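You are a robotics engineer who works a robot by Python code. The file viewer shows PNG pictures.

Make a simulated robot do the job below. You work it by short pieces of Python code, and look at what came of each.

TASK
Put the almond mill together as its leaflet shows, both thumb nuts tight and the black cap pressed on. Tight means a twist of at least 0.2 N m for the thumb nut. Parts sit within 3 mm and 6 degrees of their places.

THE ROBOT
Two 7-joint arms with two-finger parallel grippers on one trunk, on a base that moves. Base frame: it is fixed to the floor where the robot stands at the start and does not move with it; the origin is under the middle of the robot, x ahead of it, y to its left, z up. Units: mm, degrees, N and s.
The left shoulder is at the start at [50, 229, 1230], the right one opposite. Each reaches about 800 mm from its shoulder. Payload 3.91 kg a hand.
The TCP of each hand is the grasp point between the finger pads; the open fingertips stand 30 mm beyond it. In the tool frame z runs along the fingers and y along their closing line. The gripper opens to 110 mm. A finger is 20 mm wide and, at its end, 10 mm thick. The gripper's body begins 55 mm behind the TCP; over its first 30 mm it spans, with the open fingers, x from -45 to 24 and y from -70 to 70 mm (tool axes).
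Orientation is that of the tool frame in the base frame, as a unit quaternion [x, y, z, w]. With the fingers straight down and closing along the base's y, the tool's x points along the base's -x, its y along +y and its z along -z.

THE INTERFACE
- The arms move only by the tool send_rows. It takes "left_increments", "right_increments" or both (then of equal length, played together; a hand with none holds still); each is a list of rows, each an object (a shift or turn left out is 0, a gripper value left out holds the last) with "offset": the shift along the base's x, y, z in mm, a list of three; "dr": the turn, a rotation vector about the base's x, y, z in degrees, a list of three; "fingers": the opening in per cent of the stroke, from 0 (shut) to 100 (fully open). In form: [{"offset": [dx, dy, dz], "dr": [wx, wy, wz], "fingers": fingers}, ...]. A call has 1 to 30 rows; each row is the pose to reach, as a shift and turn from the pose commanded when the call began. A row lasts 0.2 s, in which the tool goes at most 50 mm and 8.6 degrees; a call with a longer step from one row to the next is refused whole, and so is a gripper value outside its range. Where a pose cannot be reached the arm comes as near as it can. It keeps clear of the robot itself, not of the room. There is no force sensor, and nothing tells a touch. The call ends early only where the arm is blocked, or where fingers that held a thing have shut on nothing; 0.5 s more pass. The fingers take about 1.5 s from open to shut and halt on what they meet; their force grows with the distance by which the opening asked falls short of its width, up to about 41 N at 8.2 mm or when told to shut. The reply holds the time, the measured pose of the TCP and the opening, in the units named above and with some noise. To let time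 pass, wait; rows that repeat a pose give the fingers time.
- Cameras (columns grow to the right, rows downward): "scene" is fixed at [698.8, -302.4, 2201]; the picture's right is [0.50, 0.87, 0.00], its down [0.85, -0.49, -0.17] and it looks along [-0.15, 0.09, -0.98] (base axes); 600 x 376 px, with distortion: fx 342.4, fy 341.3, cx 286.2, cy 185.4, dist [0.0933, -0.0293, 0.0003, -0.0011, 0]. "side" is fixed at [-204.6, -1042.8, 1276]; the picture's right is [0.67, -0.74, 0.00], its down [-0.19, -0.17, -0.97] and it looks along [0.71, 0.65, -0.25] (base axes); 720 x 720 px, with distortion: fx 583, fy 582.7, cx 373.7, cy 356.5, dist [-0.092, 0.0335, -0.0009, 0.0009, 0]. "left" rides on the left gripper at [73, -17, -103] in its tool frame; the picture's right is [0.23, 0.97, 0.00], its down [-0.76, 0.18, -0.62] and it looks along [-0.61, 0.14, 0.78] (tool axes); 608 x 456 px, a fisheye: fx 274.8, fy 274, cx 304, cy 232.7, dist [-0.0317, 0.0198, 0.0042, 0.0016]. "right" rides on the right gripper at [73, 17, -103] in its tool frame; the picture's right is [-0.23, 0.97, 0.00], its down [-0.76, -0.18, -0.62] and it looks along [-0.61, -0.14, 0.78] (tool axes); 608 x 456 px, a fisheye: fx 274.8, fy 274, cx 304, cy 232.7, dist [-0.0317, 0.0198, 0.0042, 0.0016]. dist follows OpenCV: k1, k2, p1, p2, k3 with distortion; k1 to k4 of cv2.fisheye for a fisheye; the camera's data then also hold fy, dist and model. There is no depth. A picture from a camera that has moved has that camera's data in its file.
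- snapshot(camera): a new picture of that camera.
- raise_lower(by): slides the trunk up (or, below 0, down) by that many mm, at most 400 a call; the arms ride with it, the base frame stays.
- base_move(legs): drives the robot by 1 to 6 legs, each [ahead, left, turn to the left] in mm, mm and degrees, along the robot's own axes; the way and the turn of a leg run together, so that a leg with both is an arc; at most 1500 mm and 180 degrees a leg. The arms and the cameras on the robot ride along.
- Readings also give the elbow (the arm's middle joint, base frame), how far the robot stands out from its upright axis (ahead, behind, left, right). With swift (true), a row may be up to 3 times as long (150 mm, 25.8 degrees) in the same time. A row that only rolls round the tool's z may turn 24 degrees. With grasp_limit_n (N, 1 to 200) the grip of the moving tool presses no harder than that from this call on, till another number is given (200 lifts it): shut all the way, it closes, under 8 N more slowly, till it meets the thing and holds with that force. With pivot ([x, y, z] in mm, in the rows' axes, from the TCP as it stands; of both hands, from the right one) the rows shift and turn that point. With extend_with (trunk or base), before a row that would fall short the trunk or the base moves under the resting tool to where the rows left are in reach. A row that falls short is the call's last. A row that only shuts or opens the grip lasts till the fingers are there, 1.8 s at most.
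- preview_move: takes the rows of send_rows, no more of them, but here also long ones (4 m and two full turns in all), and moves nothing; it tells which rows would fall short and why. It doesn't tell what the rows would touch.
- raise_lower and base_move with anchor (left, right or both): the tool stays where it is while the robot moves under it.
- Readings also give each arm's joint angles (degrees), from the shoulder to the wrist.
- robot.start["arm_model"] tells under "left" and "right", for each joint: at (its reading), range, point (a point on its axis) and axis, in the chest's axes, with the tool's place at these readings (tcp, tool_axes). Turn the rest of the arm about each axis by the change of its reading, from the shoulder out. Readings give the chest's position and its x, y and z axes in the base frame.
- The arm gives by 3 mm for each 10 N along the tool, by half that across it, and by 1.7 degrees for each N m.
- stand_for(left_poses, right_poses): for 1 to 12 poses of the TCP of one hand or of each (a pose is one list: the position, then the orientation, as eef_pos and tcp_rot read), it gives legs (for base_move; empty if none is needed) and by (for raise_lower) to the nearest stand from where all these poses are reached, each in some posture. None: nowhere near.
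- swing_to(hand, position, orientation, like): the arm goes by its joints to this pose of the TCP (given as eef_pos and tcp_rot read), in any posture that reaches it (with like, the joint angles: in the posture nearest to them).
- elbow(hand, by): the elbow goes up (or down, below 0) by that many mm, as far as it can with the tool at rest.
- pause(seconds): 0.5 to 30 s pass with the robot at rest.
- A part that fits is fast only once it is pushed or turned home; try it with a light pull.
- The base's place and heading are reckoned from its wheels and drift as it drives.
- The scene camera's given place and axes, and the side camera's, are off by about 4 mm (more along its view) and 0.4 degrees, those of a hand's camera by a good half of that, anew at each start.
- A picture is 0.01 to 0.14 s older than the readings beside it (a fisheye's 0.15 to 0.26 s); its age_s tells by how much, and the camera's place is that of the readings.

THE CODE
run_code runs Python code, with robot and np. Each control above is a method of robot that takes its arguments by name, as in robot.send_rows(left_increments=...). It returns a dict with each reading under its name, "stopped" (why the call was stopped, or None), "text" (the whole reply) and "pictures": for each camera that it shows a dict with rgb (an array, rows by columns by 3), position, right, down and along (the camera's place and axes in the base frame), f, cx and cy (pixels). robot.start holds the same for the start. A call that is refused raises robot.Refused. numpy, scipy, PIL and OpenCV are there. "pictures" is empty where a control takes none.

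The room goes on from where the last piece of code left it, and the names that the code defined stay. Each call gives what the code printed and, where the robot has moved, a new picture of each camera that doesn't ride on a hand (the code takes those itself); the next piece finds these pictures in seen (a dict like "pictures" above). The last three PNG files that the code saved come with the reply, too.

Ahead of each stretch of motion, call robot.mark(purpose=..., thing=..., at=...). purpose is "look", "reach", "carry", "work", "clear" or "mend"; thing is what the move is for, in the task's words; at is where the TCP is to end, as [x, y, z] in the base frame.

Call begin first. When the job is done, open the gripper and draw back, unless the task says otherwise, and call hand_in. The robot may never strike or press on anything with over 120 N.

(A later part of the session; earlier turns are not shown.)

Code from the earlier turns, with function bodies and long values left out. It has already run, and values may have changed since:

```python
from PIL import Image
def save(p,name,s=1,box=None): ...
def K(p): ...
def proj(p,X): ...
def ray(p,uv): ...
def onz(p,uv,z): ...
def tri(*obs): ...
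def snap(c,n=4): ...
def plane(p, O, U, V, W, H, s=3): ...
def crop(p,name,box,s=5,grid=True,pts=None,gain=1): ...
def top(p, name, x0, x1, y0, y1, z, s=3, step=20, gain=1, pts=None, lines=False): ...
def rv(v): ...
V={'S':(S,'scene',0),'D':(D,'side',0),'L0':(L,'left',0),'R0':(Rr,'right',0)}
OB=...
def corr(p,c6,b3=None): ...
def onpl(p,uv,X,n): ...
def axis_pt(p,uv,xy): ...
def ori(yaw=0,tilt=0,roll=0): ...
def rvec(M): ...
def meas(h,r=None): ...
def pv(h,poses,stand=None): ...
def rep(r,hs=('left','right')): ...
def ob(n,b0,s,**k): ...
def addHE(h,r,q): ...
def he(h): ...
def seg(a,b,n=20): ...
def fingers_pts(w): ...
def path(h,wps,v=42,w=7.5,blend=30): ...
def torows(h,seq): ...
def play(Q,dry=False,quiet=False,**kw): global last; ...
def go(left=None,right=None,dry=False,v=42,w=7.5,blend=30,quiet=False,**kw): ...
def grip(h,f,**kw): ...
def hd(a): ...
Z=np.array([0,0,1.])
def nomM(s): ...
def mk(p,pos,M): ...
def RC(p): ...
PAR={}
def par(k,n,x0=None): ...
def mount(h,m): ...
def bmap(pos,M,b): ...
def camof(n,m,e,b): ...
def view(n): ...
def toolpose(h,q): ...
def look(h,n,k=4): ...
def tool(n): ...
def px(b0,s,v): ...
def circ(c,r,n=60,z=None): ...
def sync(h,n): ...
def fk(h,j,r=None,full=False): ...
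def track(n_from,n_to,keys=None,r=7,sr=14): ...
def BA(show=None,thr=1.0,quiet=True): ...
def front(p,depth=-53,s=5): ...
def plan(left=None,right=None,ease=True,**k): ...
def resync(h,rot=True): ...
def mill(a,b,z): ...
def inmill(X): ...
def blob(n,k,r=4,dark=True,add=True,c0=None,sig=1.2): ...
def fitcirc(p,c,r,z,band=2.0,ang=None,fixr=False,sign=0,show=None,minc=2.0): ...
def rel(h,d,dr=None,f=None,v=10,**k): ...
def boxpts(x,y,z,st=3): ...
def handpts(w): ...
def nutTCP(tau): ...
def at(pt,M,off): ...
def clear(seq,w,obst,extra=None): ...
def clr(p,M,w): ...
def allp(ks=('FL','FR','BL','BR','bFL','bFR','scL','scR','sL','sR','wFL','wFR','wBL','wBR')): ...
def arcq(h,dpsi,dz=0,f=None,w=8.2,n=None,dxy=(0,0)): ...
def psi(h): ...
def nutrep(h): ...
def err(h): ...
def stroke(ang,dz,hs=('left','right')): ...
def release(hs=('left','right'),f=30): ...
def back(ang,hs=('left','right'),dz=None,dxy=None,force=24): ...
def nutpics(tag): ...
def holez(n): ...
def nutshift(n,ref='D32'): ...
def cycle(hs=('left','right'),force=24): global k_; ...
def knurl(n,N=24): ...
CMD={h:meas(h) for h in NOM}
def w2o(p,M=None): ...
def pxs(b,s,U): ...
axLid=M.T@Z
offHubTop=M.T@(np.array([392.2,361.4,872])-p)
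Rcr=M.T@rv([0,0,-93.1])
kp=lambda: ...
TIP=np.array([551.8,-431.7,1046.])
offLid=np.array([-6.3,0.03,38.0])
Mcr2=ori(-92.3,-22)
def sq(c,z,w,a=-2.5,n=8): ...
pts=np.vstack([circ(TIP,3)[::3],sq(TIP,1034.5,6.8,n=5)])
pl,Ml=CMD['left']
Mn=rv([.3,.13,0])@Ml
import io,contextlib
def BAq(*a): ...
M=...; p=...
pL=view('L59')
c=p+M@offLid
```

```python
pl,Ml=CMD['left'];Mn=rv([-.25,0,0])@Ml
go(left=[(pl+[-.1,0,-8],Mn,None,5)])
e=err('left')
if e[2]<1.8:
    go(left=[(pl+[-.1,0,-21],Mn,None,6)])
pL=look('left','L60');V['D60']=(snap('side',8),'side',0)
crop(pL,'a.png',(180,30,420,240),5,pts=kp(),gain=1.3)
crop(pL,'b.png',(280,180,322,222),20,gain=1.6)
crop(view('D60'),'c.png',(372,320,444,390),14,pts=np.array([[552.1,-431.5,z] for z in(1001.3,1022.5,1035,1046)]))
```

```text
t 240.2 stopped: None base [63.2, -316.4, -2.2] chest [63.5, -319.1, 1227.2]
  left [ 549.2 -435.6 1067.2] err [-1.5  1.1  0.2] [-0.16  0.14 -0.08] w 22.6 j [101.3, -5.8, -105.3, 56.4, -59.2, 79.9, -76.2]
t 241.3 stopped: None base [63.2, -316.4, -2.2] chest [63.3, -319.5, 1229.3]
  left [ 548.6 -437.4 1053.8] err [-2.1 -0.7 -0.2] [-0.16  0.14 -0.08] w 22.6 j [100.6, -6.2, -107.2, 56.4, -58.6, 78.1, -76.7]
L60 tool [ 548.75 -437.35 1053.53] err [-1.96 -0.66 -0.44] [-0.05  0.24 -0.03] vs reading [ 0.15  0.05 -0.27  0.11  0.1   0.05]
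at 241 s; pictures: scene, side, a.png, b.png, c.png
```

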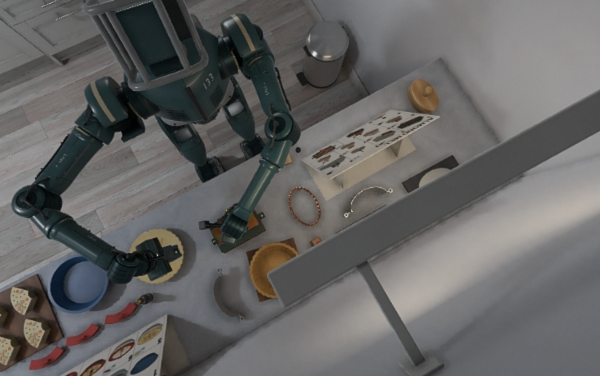

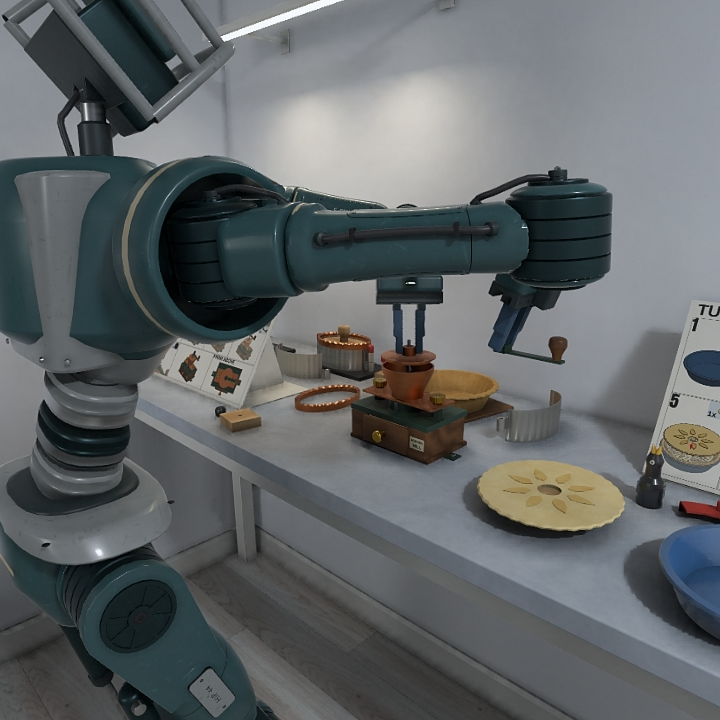

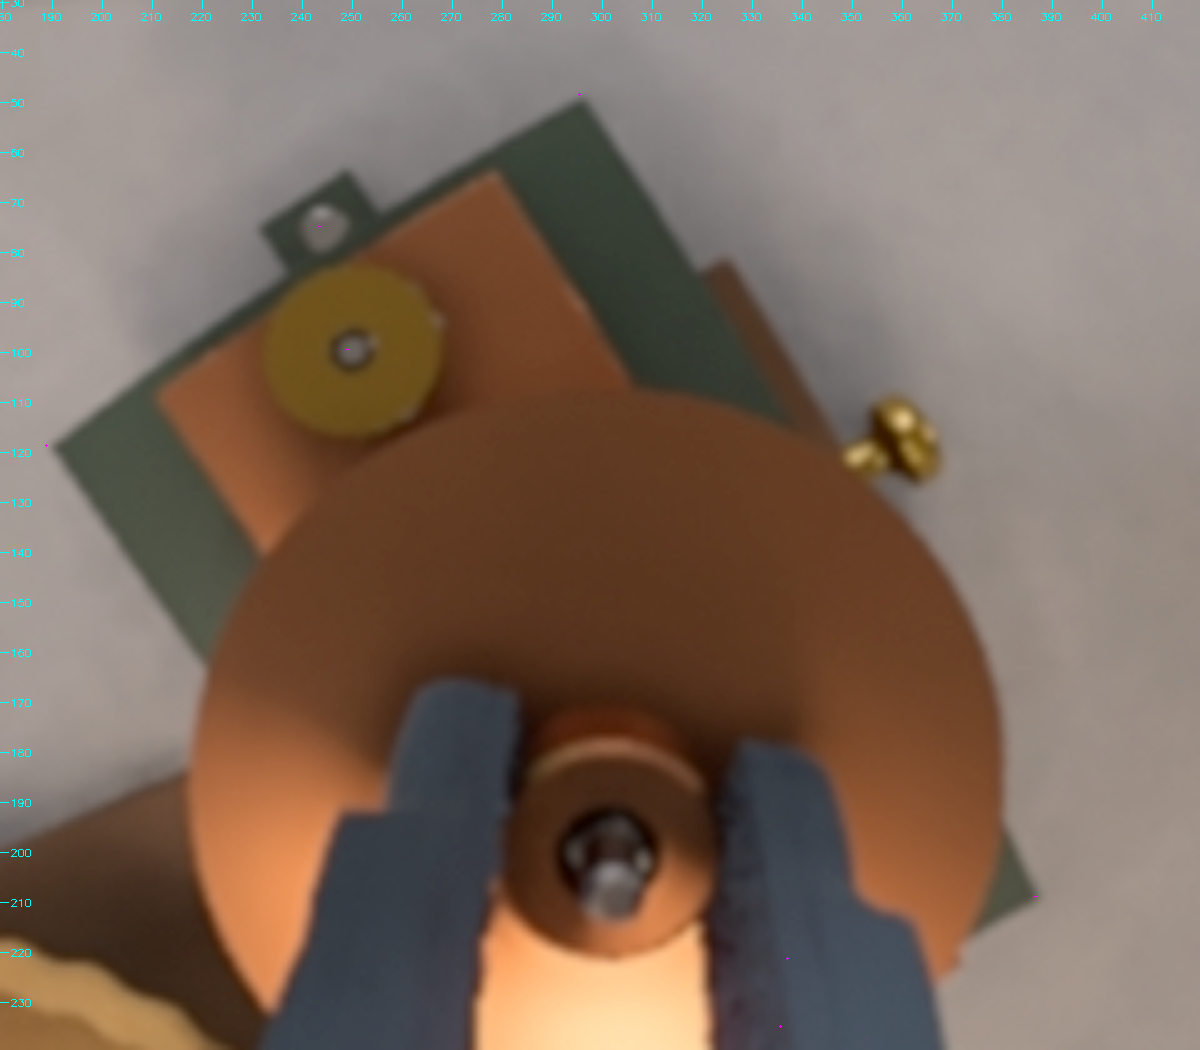

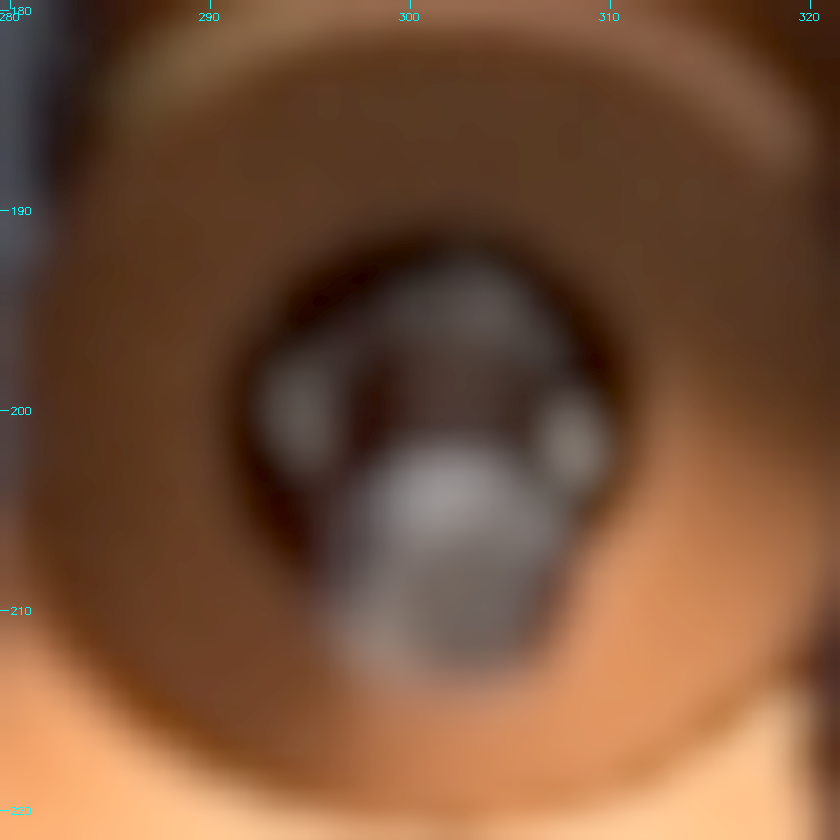

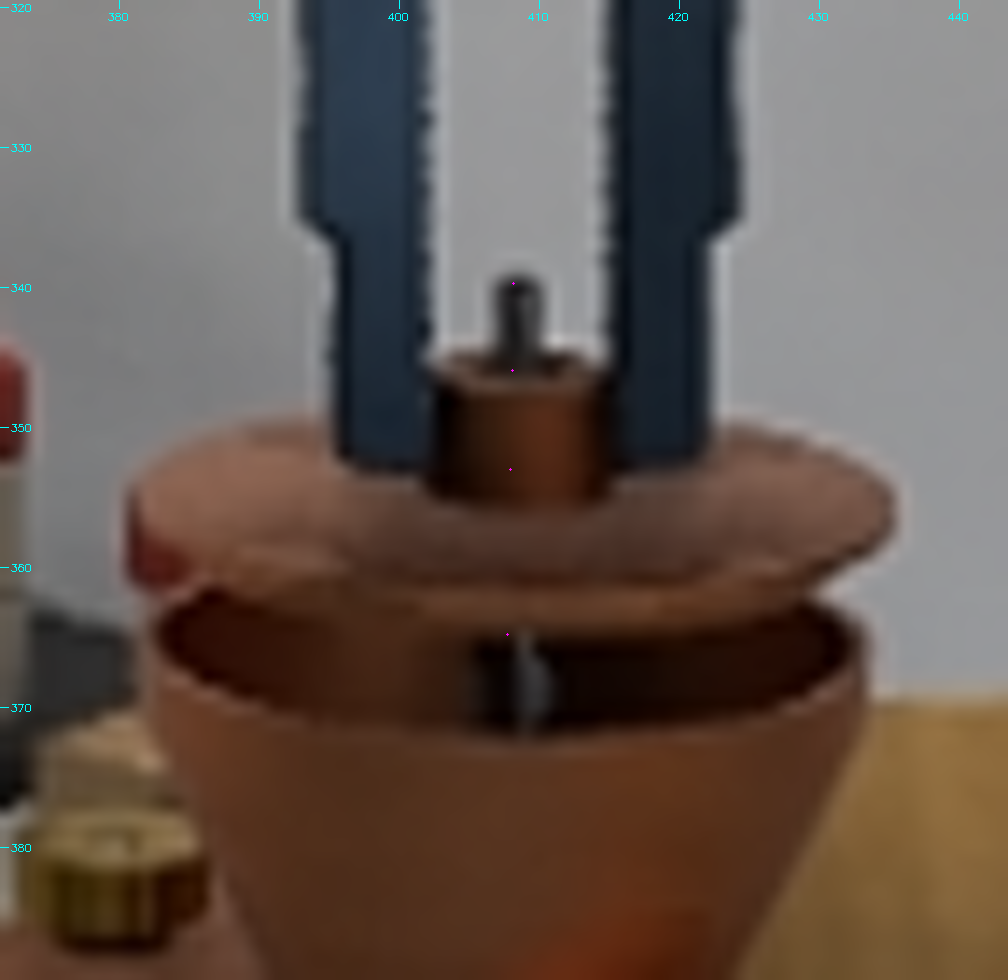

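```python
ob('L60',(180,30),5,FR=(583,96),BR=(51,447),sR=(353,349),scR=(323,227),FL=(1041,898))
BAq()
p,M=tool('L60');c=p+M@offLid;print('lid bottom',c.round(2),(M@axLid).round(4),PAR['eL60'].round(2))
d=np.r_[np.clip(np.array([552.3,-431.1])-c[:2],-1,1),0];print(d)
pl,Ml=CMD['left']
go(left=[(pl+d+[0,0,-10],Ml,None,7),(pl+d+[0,0,997.0-c[2]],Ml,None,4)],blend=2)
pL=look('left','L61');V['D61']=(snap('side',8),'side',0)
crop(pL,'a.png',(170,30,420,250),5,pts=kp(),gain=1.3)
crop(pL,'b.png',(280,185,326,235),18,gain=1.6)
crop(view('D61'),'c.png',(372,320,444,390),14,pts=np.array([[552.1,-431.5,z] for z in(1001.3,1022.5,1035,1046)]))
```

```text
cost 331.6
b3 [4.01 6.57 1.08] [0.4  0.39 0.11]

lid bottom [ 551.56 -432.45 1015.13] [0.0049 0.0019 1.    ] [ 0.36 -0.28 -0.21  0.01  0.01  0.02]
[0.73937455 1.         0.        ]
t 242.8 stopped: None base [63.2, -316.4, -2.2] chest [63.1, -319.4, 1229.4]
  left [ 550.  -435.8 1037.4] err [-1.4 -0.1  1.6] [-0.08 -0.07 -0.07] w 22.6 j [99.0, -5.9, -108.0, 56.8, -59.7, 76.5, -76.8]
L61 tool [ 548.87 -435.72 1037.37] err [-2.58 -0.03  1.52] [-0.08  0.12 -0.06] vs reading [-1.13  0.08 -0.03 -0.    0.2   0.02]
at 243 s; pictures: scene, side, a.png, b.png, c.png
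```

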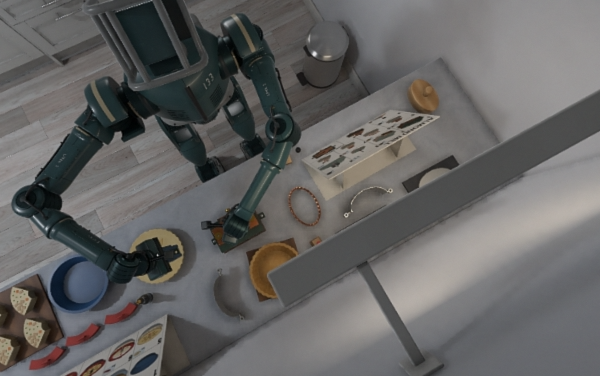

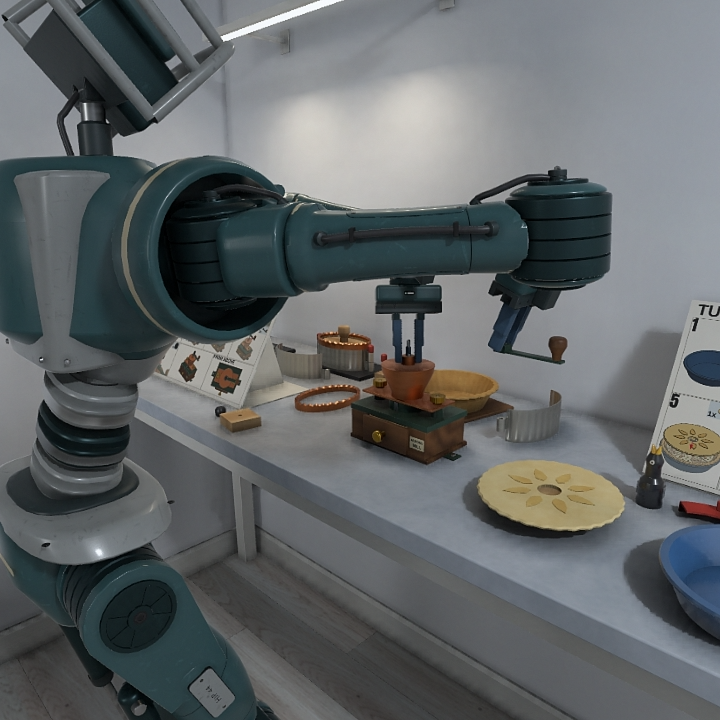

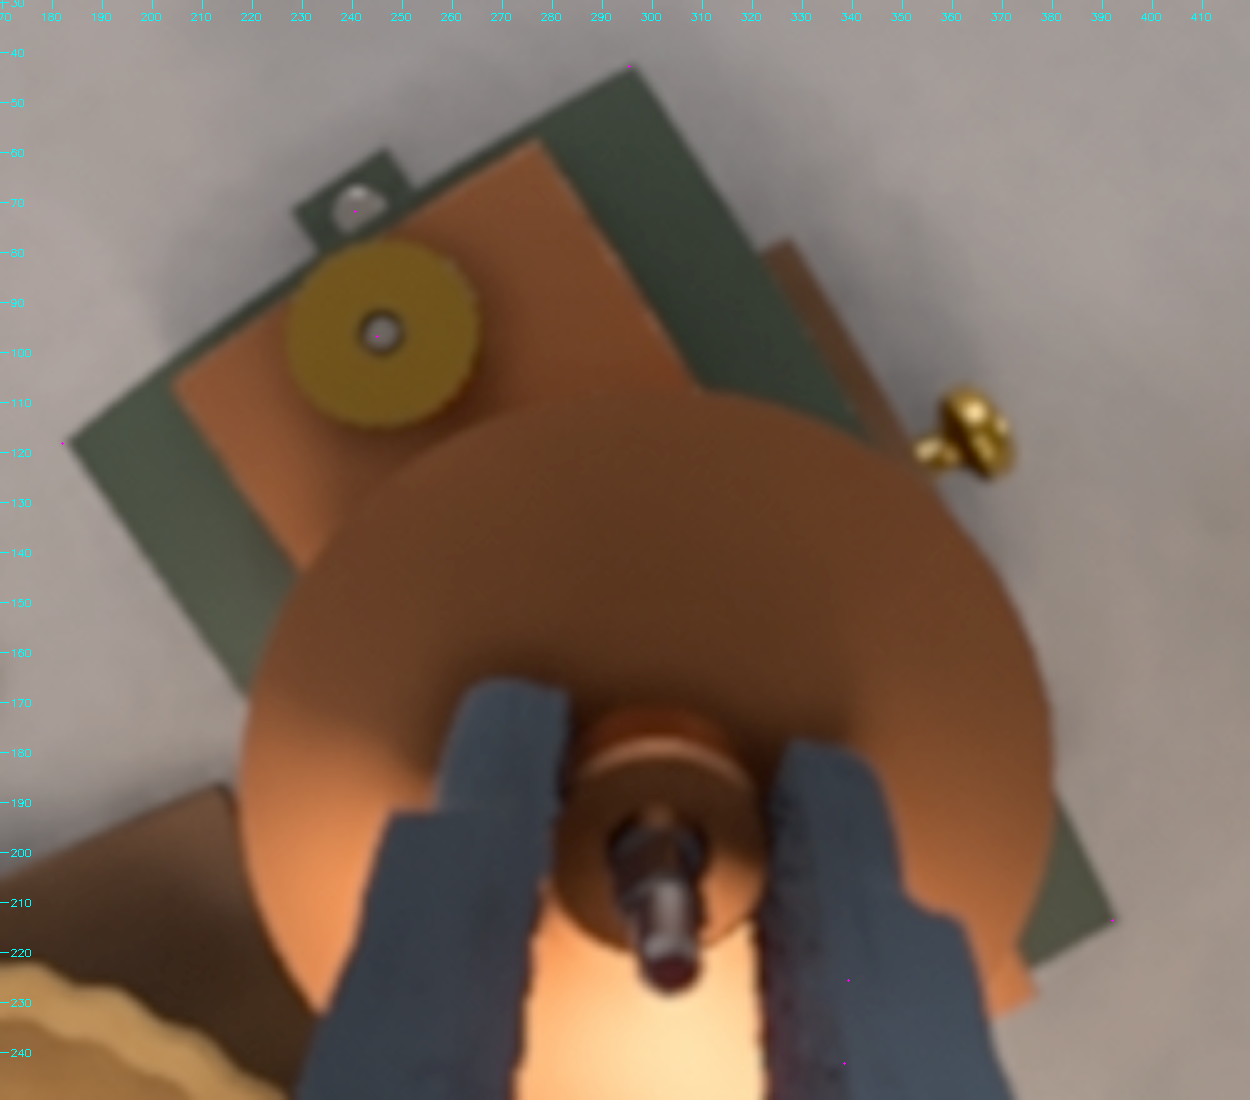

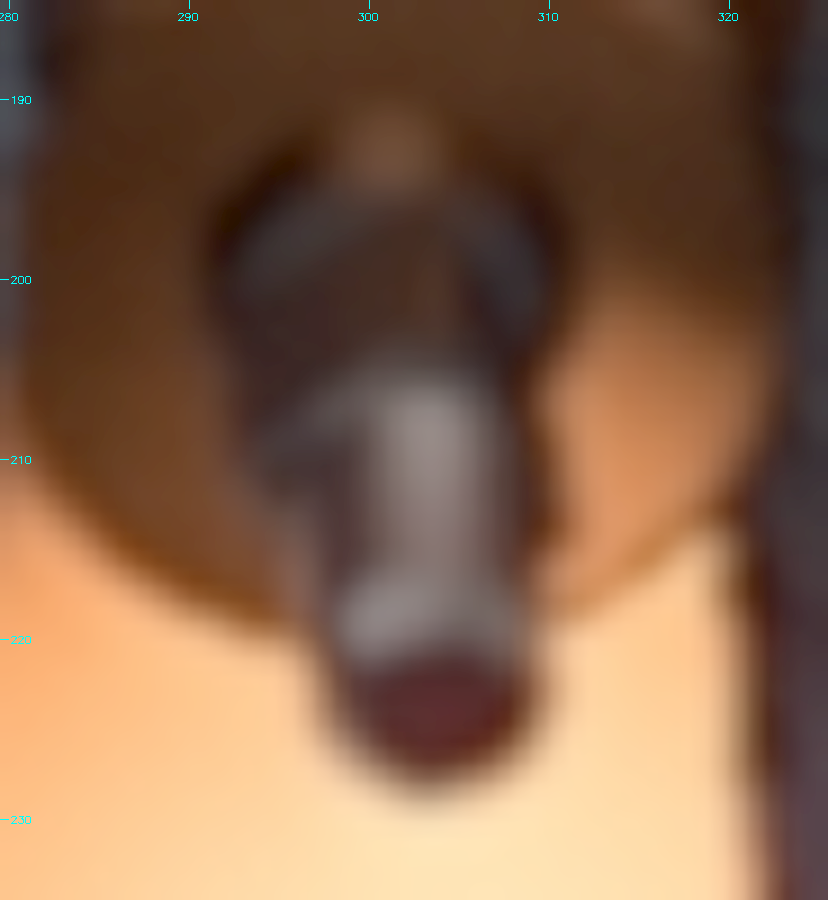

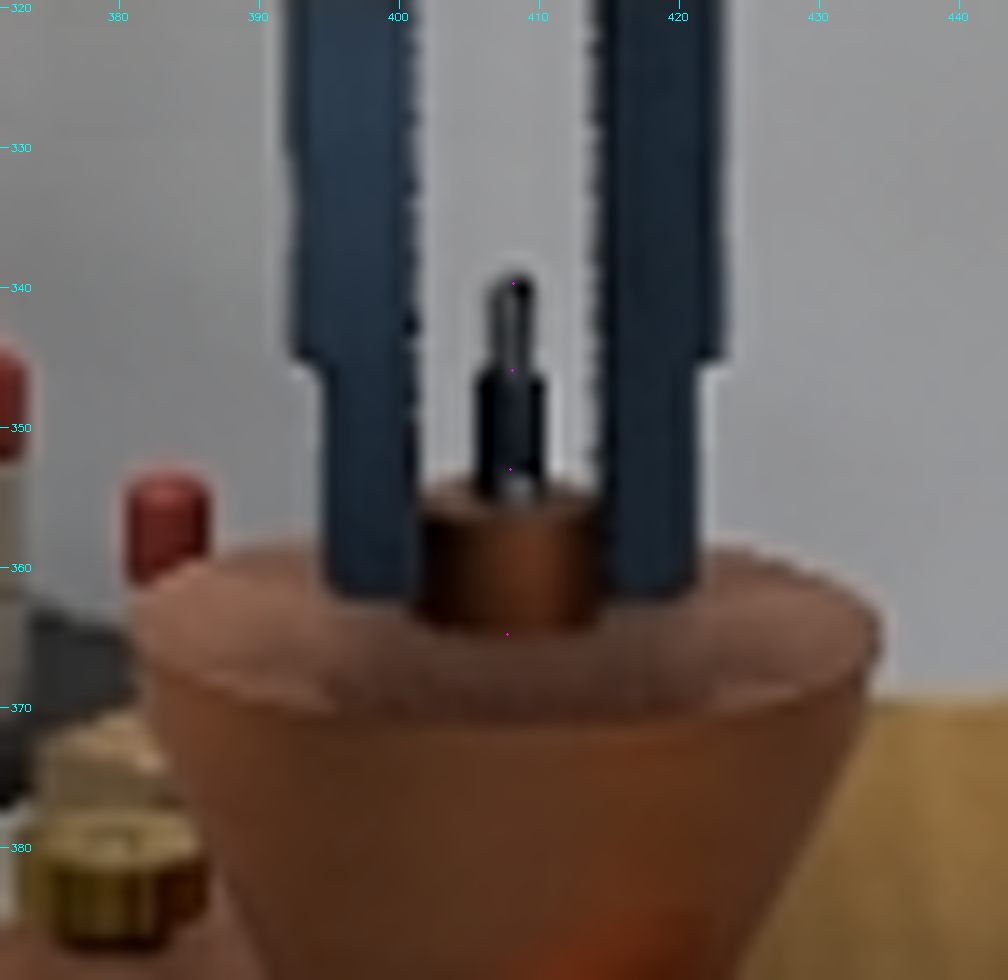

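```python
ob('L61',(170,30),5,FR=(634,62),BR=(64,440),sR=(381,332),FL=(1121,920))
robot.mark(purpose='work',thing='lid',at=(CMD['left'][0]+[0,0,-3.5]).round().tolist())
rel('left',[0,0,-3.5],v=4)
pL=look('left','L62');V['D62']=(snap('side',8),'side',0)
a=crop(view('D61'),None,(372,330,444,380),12);b=crop(view('D62'),None,(372,330,444,380),12)
Image.fromarray(np.vstack([a,b])).save('c.png')
crop(pL,'a.png',(170,30,420,250),5,pts=kp(),gain=1.3)
```

```text
t 243.5 stopped: None base [63.2, -316.4, -2.2] chest [61.7, -318.5, 1229.5]
  left [ 549.9 -435.8 1037.2] err [-1.5 -0.1  4.9] [-0.17 -0.11  0.04] w 22.6 j [99.0, -5.9, -108.0, 56.8, -59.8, 76.4, -76.7]
L62 tool [ 549.84 -435.64 1036.38] err [-1.6   0.05  4.03] [-0.08 -0.14 -0.11] vs reading [-0.06  0.16 -0.82  0.09 -0.02 -0.16]
at 244 s; pictures: scene, side, c.png, a.png
```

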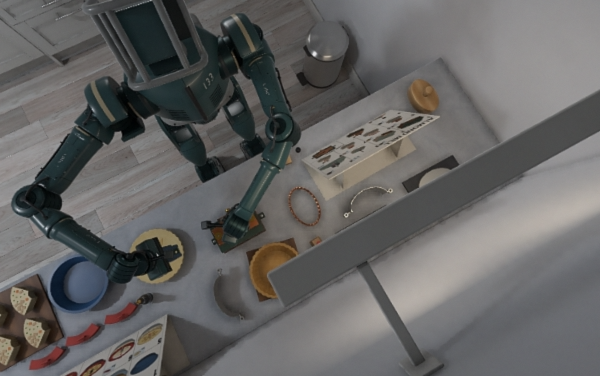

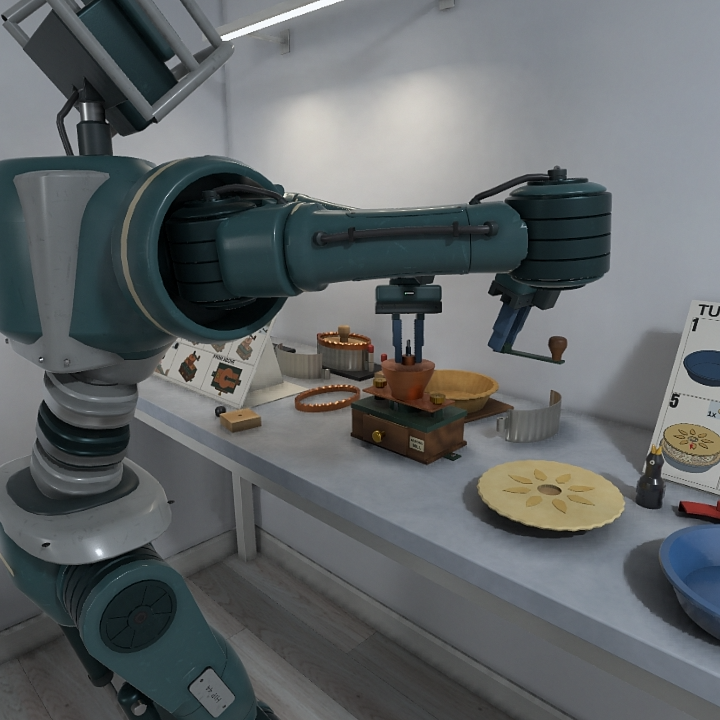

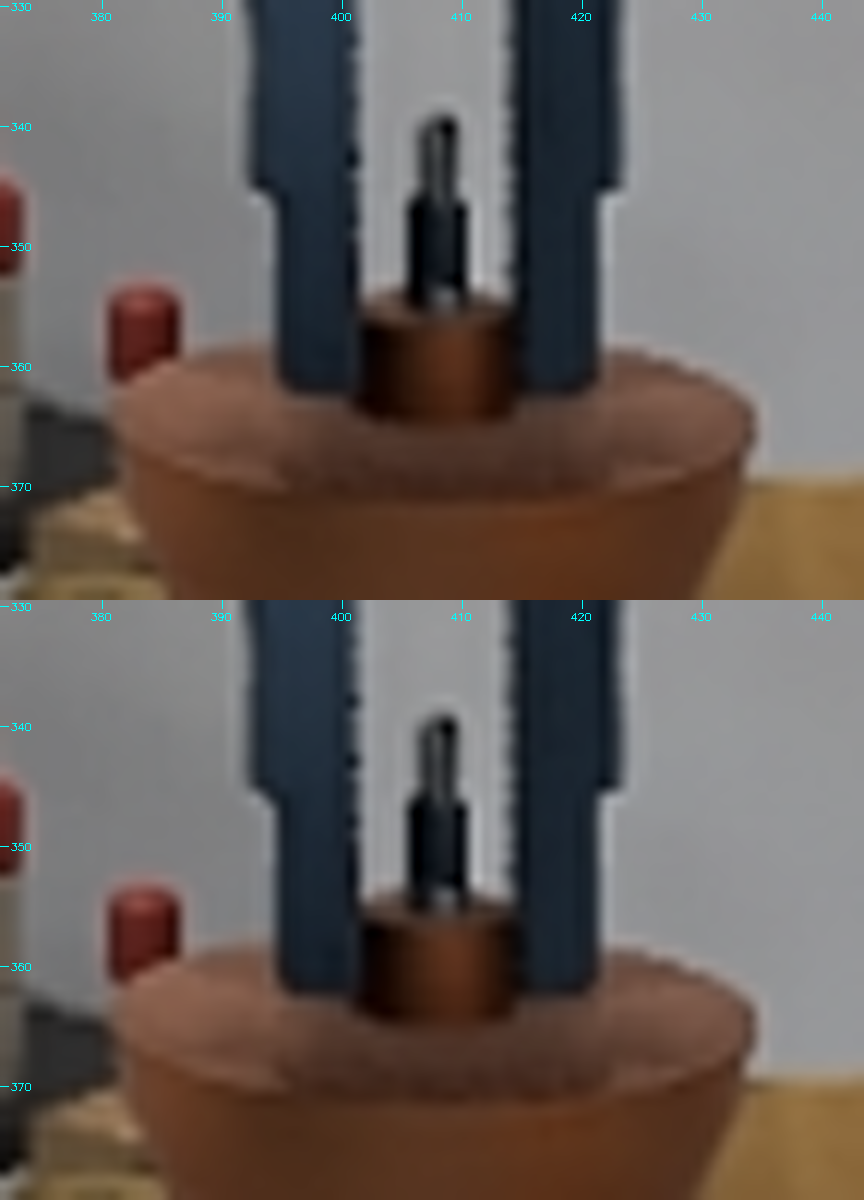

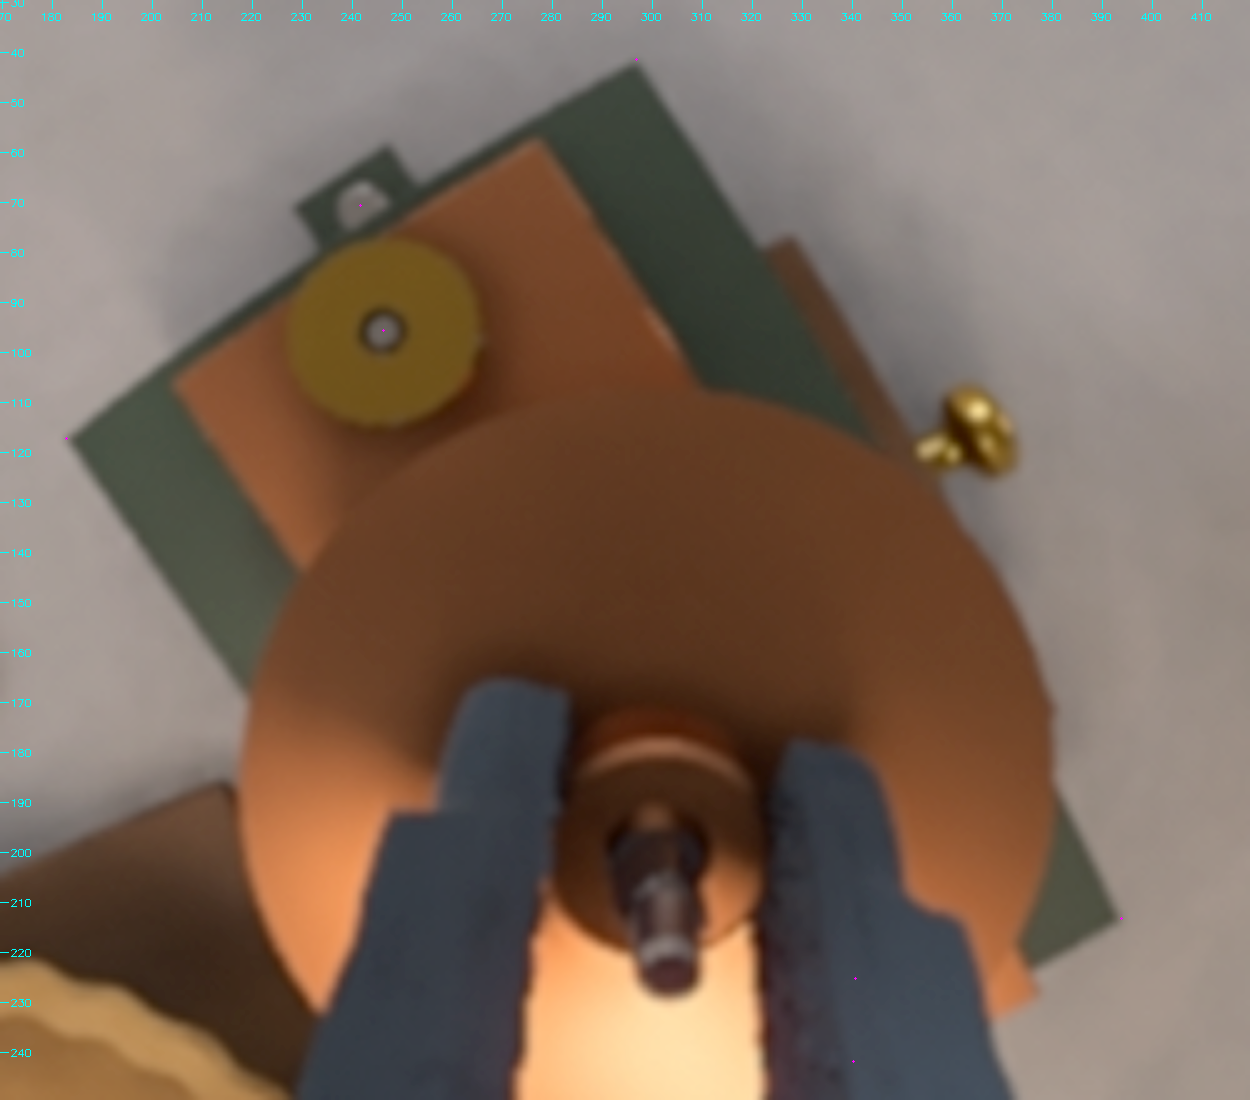

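```python
ob('L62',(170,30),5,FR=(637,60),BR=(66,438),sR=(383,331),FL=(1124,918))
BAq()
ims=[]
for n in('L60','L61','L62'):
    p=view(n);pp,M=tool(n);print(n,(pp+M@offLid).round(2))
    ims.append(np.vstack([top(p,None,542,562,-441,-421,z,s=22,step=5,gain=1.7,lines=True) for z in(1034,1021.5)]))
Image.fromarray(np.hstack(ims)).save('a.png')
ims=[]
for n in('R52','R56','L57','L56','L52','L51'):
    p=view(n);print(n,p['position'].round(0))
    ims.append(top(p,None,373,423,-98,-48,868,s=8,step=10,gain=1.7,lines=True))
Image.fromarray(np.vstack([np.hstack(ims[:3]),np.hstack(ims[3:])])).save('b.png')
u=proj(view('D53'),[[398,-73,868]])[0].astype(int);crop(view('D53'),'c.png',(u[0]-20,u[1]-20,u[0]+30,u[1]+20),18,gain=1.5,pts=np.array([[398,-73,z] for z in(860.3,870,880)]))
```

```text
cost 338.4
b3 [4.02 6.58 1.05] [0.34 0.34 0.1 ]

L60 [ 551.6  -432.47 1015.22]
L61 [ 552.32 -430.48  998.61]
L62 [ 552.64 -430.43  998.23]
R52 [ 428. -116. 1205.]
R56 [ 427. -141. 1205.]
L57 [ 512. -390. 1317.]
L56 [ 521.   40. 1317.]
L52 [ 418.   93. 1317.]
L51 [ 411. -344. 1317.]
at 244 s; pictures: a.png, b.png, c.png
```

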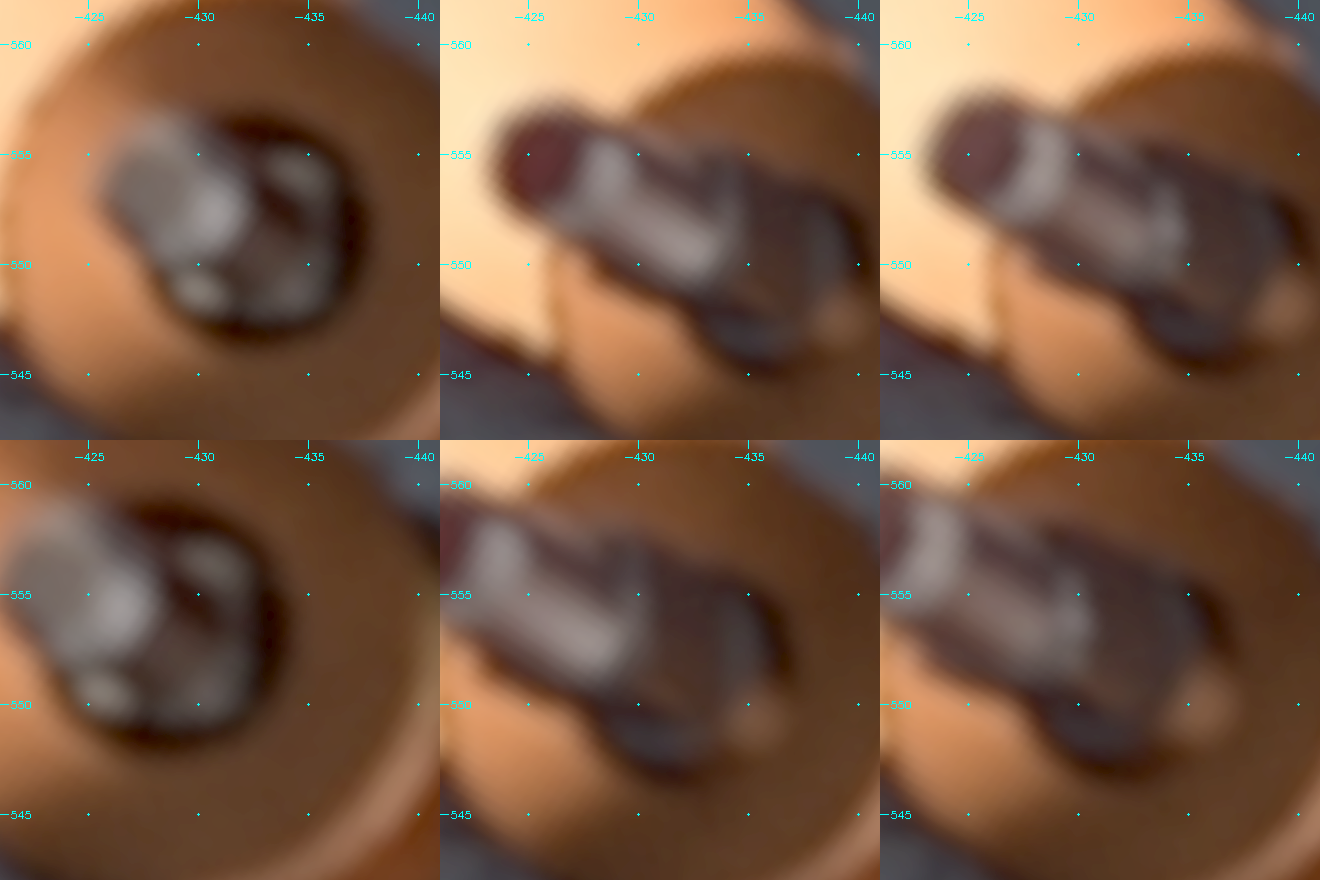

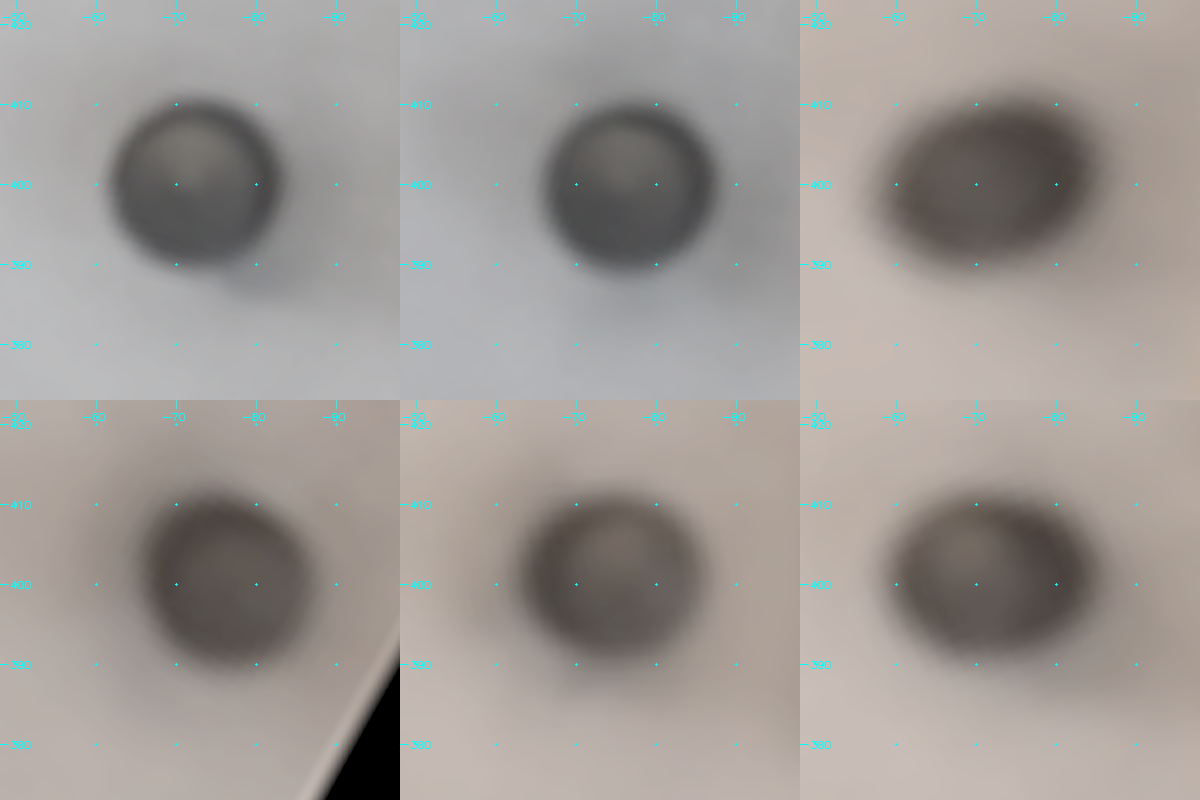

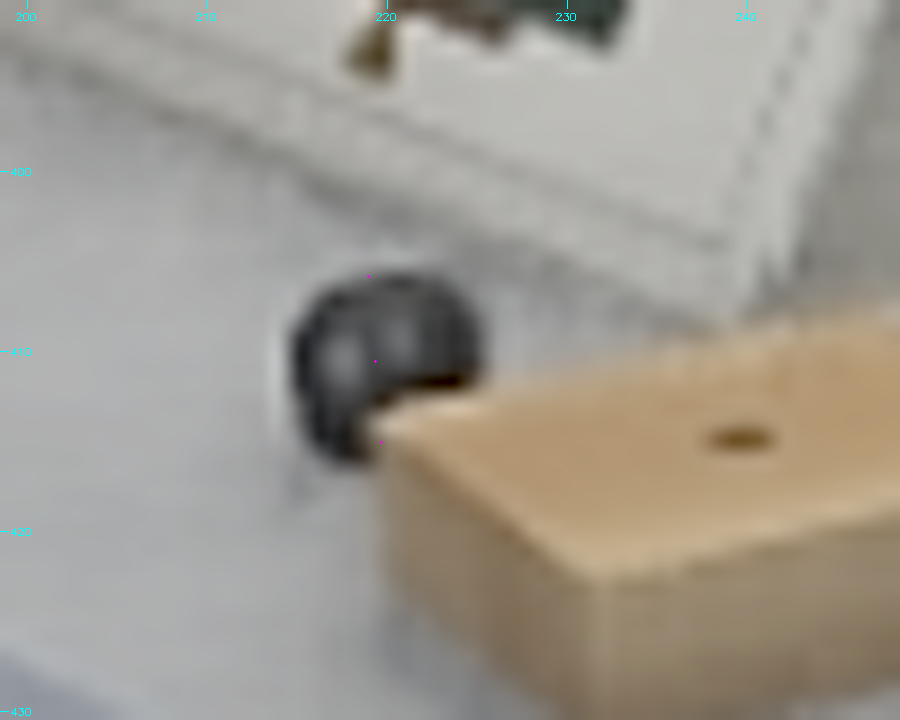

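```python
pl,Ml=CMD['left']
robot.mark(purpose='clear',thing='lid',at=(pl+[0,0,70]).round().tolist())
play({'left':[(pl+[0,0,4],Ml,None),(pl+[0,0,4],Ml,34)]})
Mcap=ori(30,0);CAP=np.array([400,-73.5,860.3])
t1=w2o(CAP+[10,-25,135],Mcap);t2=w2o(CAP+[0,0,80],Mcap)
a=Mcr2@Rcr@Z;Mcr2=rv(np.degrees(np.cross(a,Z)))@Mcr2;print(rvec(Mcr2@Rcr))
r1=w2o(at([552.3,-431.2-24,1068],Mcr2,offHubTop),Mcr2)
WL=[(pl+[0,0,85],Ml,None,30),(t1[0],t1[1],None,45),(t2[0],t2[1],None,30)];WR=[(r1[0],r1[1],None,30)]
robot.mark(purpose='carry',thing='crank',at=r1[0].round().tolist())
go(left=WL,right=WR,dry=True)
```

```text
t 244.2 stopped: None base [63.2, -316.4, -2.2] chest [62.2, -318.7, 1229.3]
  left [ 549.1 -434.9 1036.8] err [-2.3  0.8  0.5] [-0.17 -0.11  0.04] w 37.9 j [99.0, -5.9, -108.0, 57.0, -59.9, 76.3, -76.6]
[  0.00000011  -0.00000004 -92.445538  ]
17 rows: every row is in reach
at 244 s; pictures: scene, side
```

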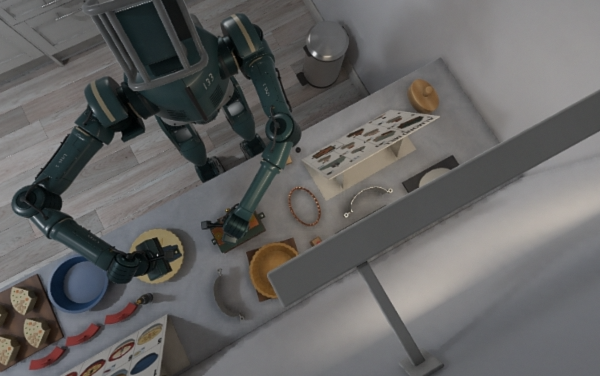

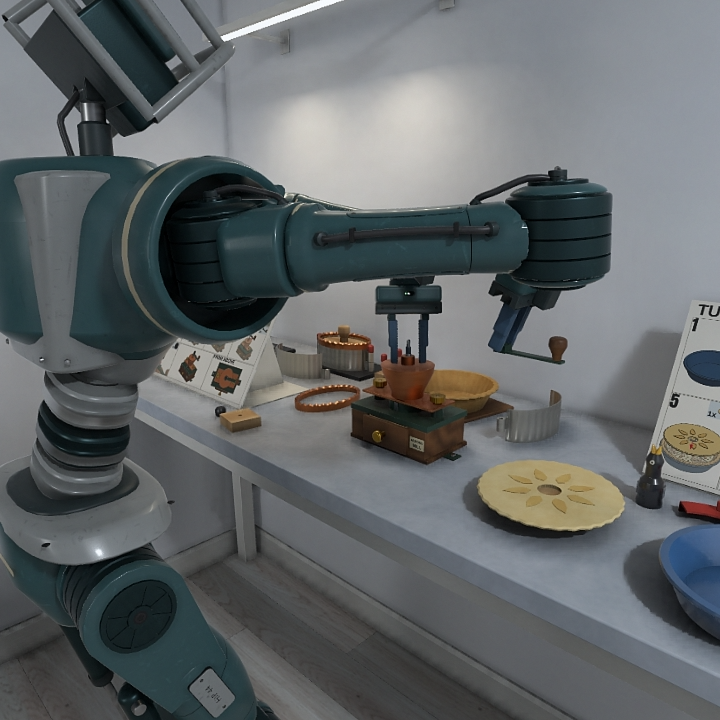

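```python
look('left','L63')
go(left=WL,right=WR)
pL=look('left','L64');pR=look('right','R64',8);V['D64']=(snap('side',8),'side',0)
Image.fromarray(np.hstack([pL['rgb'],pR['rgb']])).save('a.png')
crop(pR,'b.png',(190,50,430,270),5,pts=kp(),gain=1.3)
u=proj(pR,[[552.3,-431.2,1035]])[0].astype(int);crop(pR,'c.png',(u[0]-22,u[1]-22,u[0]+22,u[1]+22),20,gain=1.4)
```

```text
L63 tool [ 550.34 -435.22 1036.18] err [-1.11  0.47 -0.16] [-0.02 -0.18 -0.06] vs reading [ 1.24 -0.32 -0.62  0.15 -0.06 -0.11]
t 247.9 stopped: None base [63.2, -316.4, -2.2] chest [62.4, -319.4, 1228.9]
  left [400.4 -77.8 939.4] err [-2.  -0.5 -0.9] [-0.19 -0.17  0.23] w 37.9 j [98.8, 64.9, -122.0, 129.7, -103.0, 69.1, -82.3]
  right [ 547.  -466.8 1088. ] err [-0.   0.8 -1.1] [-0.02 -0.18 -0.13] w 19.4 j [96.7, 42.7, -92.8, 95.2, -71.6, 73.7, -38.1]
L64 tool [402.   -78.48 940.21] err [-0.4  -1.16 -0.09] [-0.27 -0.1   0.28] vs reading [ 1.6  -0.68  0.81 -0.07  0.07  0.05]
R64 tool [ 547.66 -465.38 1087.82] err [ 0.65  2.2  -1.26] [ 0.16 -0.21 -0.2 ] vs reading [ 0.66  1.42 -0.18  0.17 -0.03 -0.07]
at 248 s; pictures: scene, side, a.png, b.png, c.png
```

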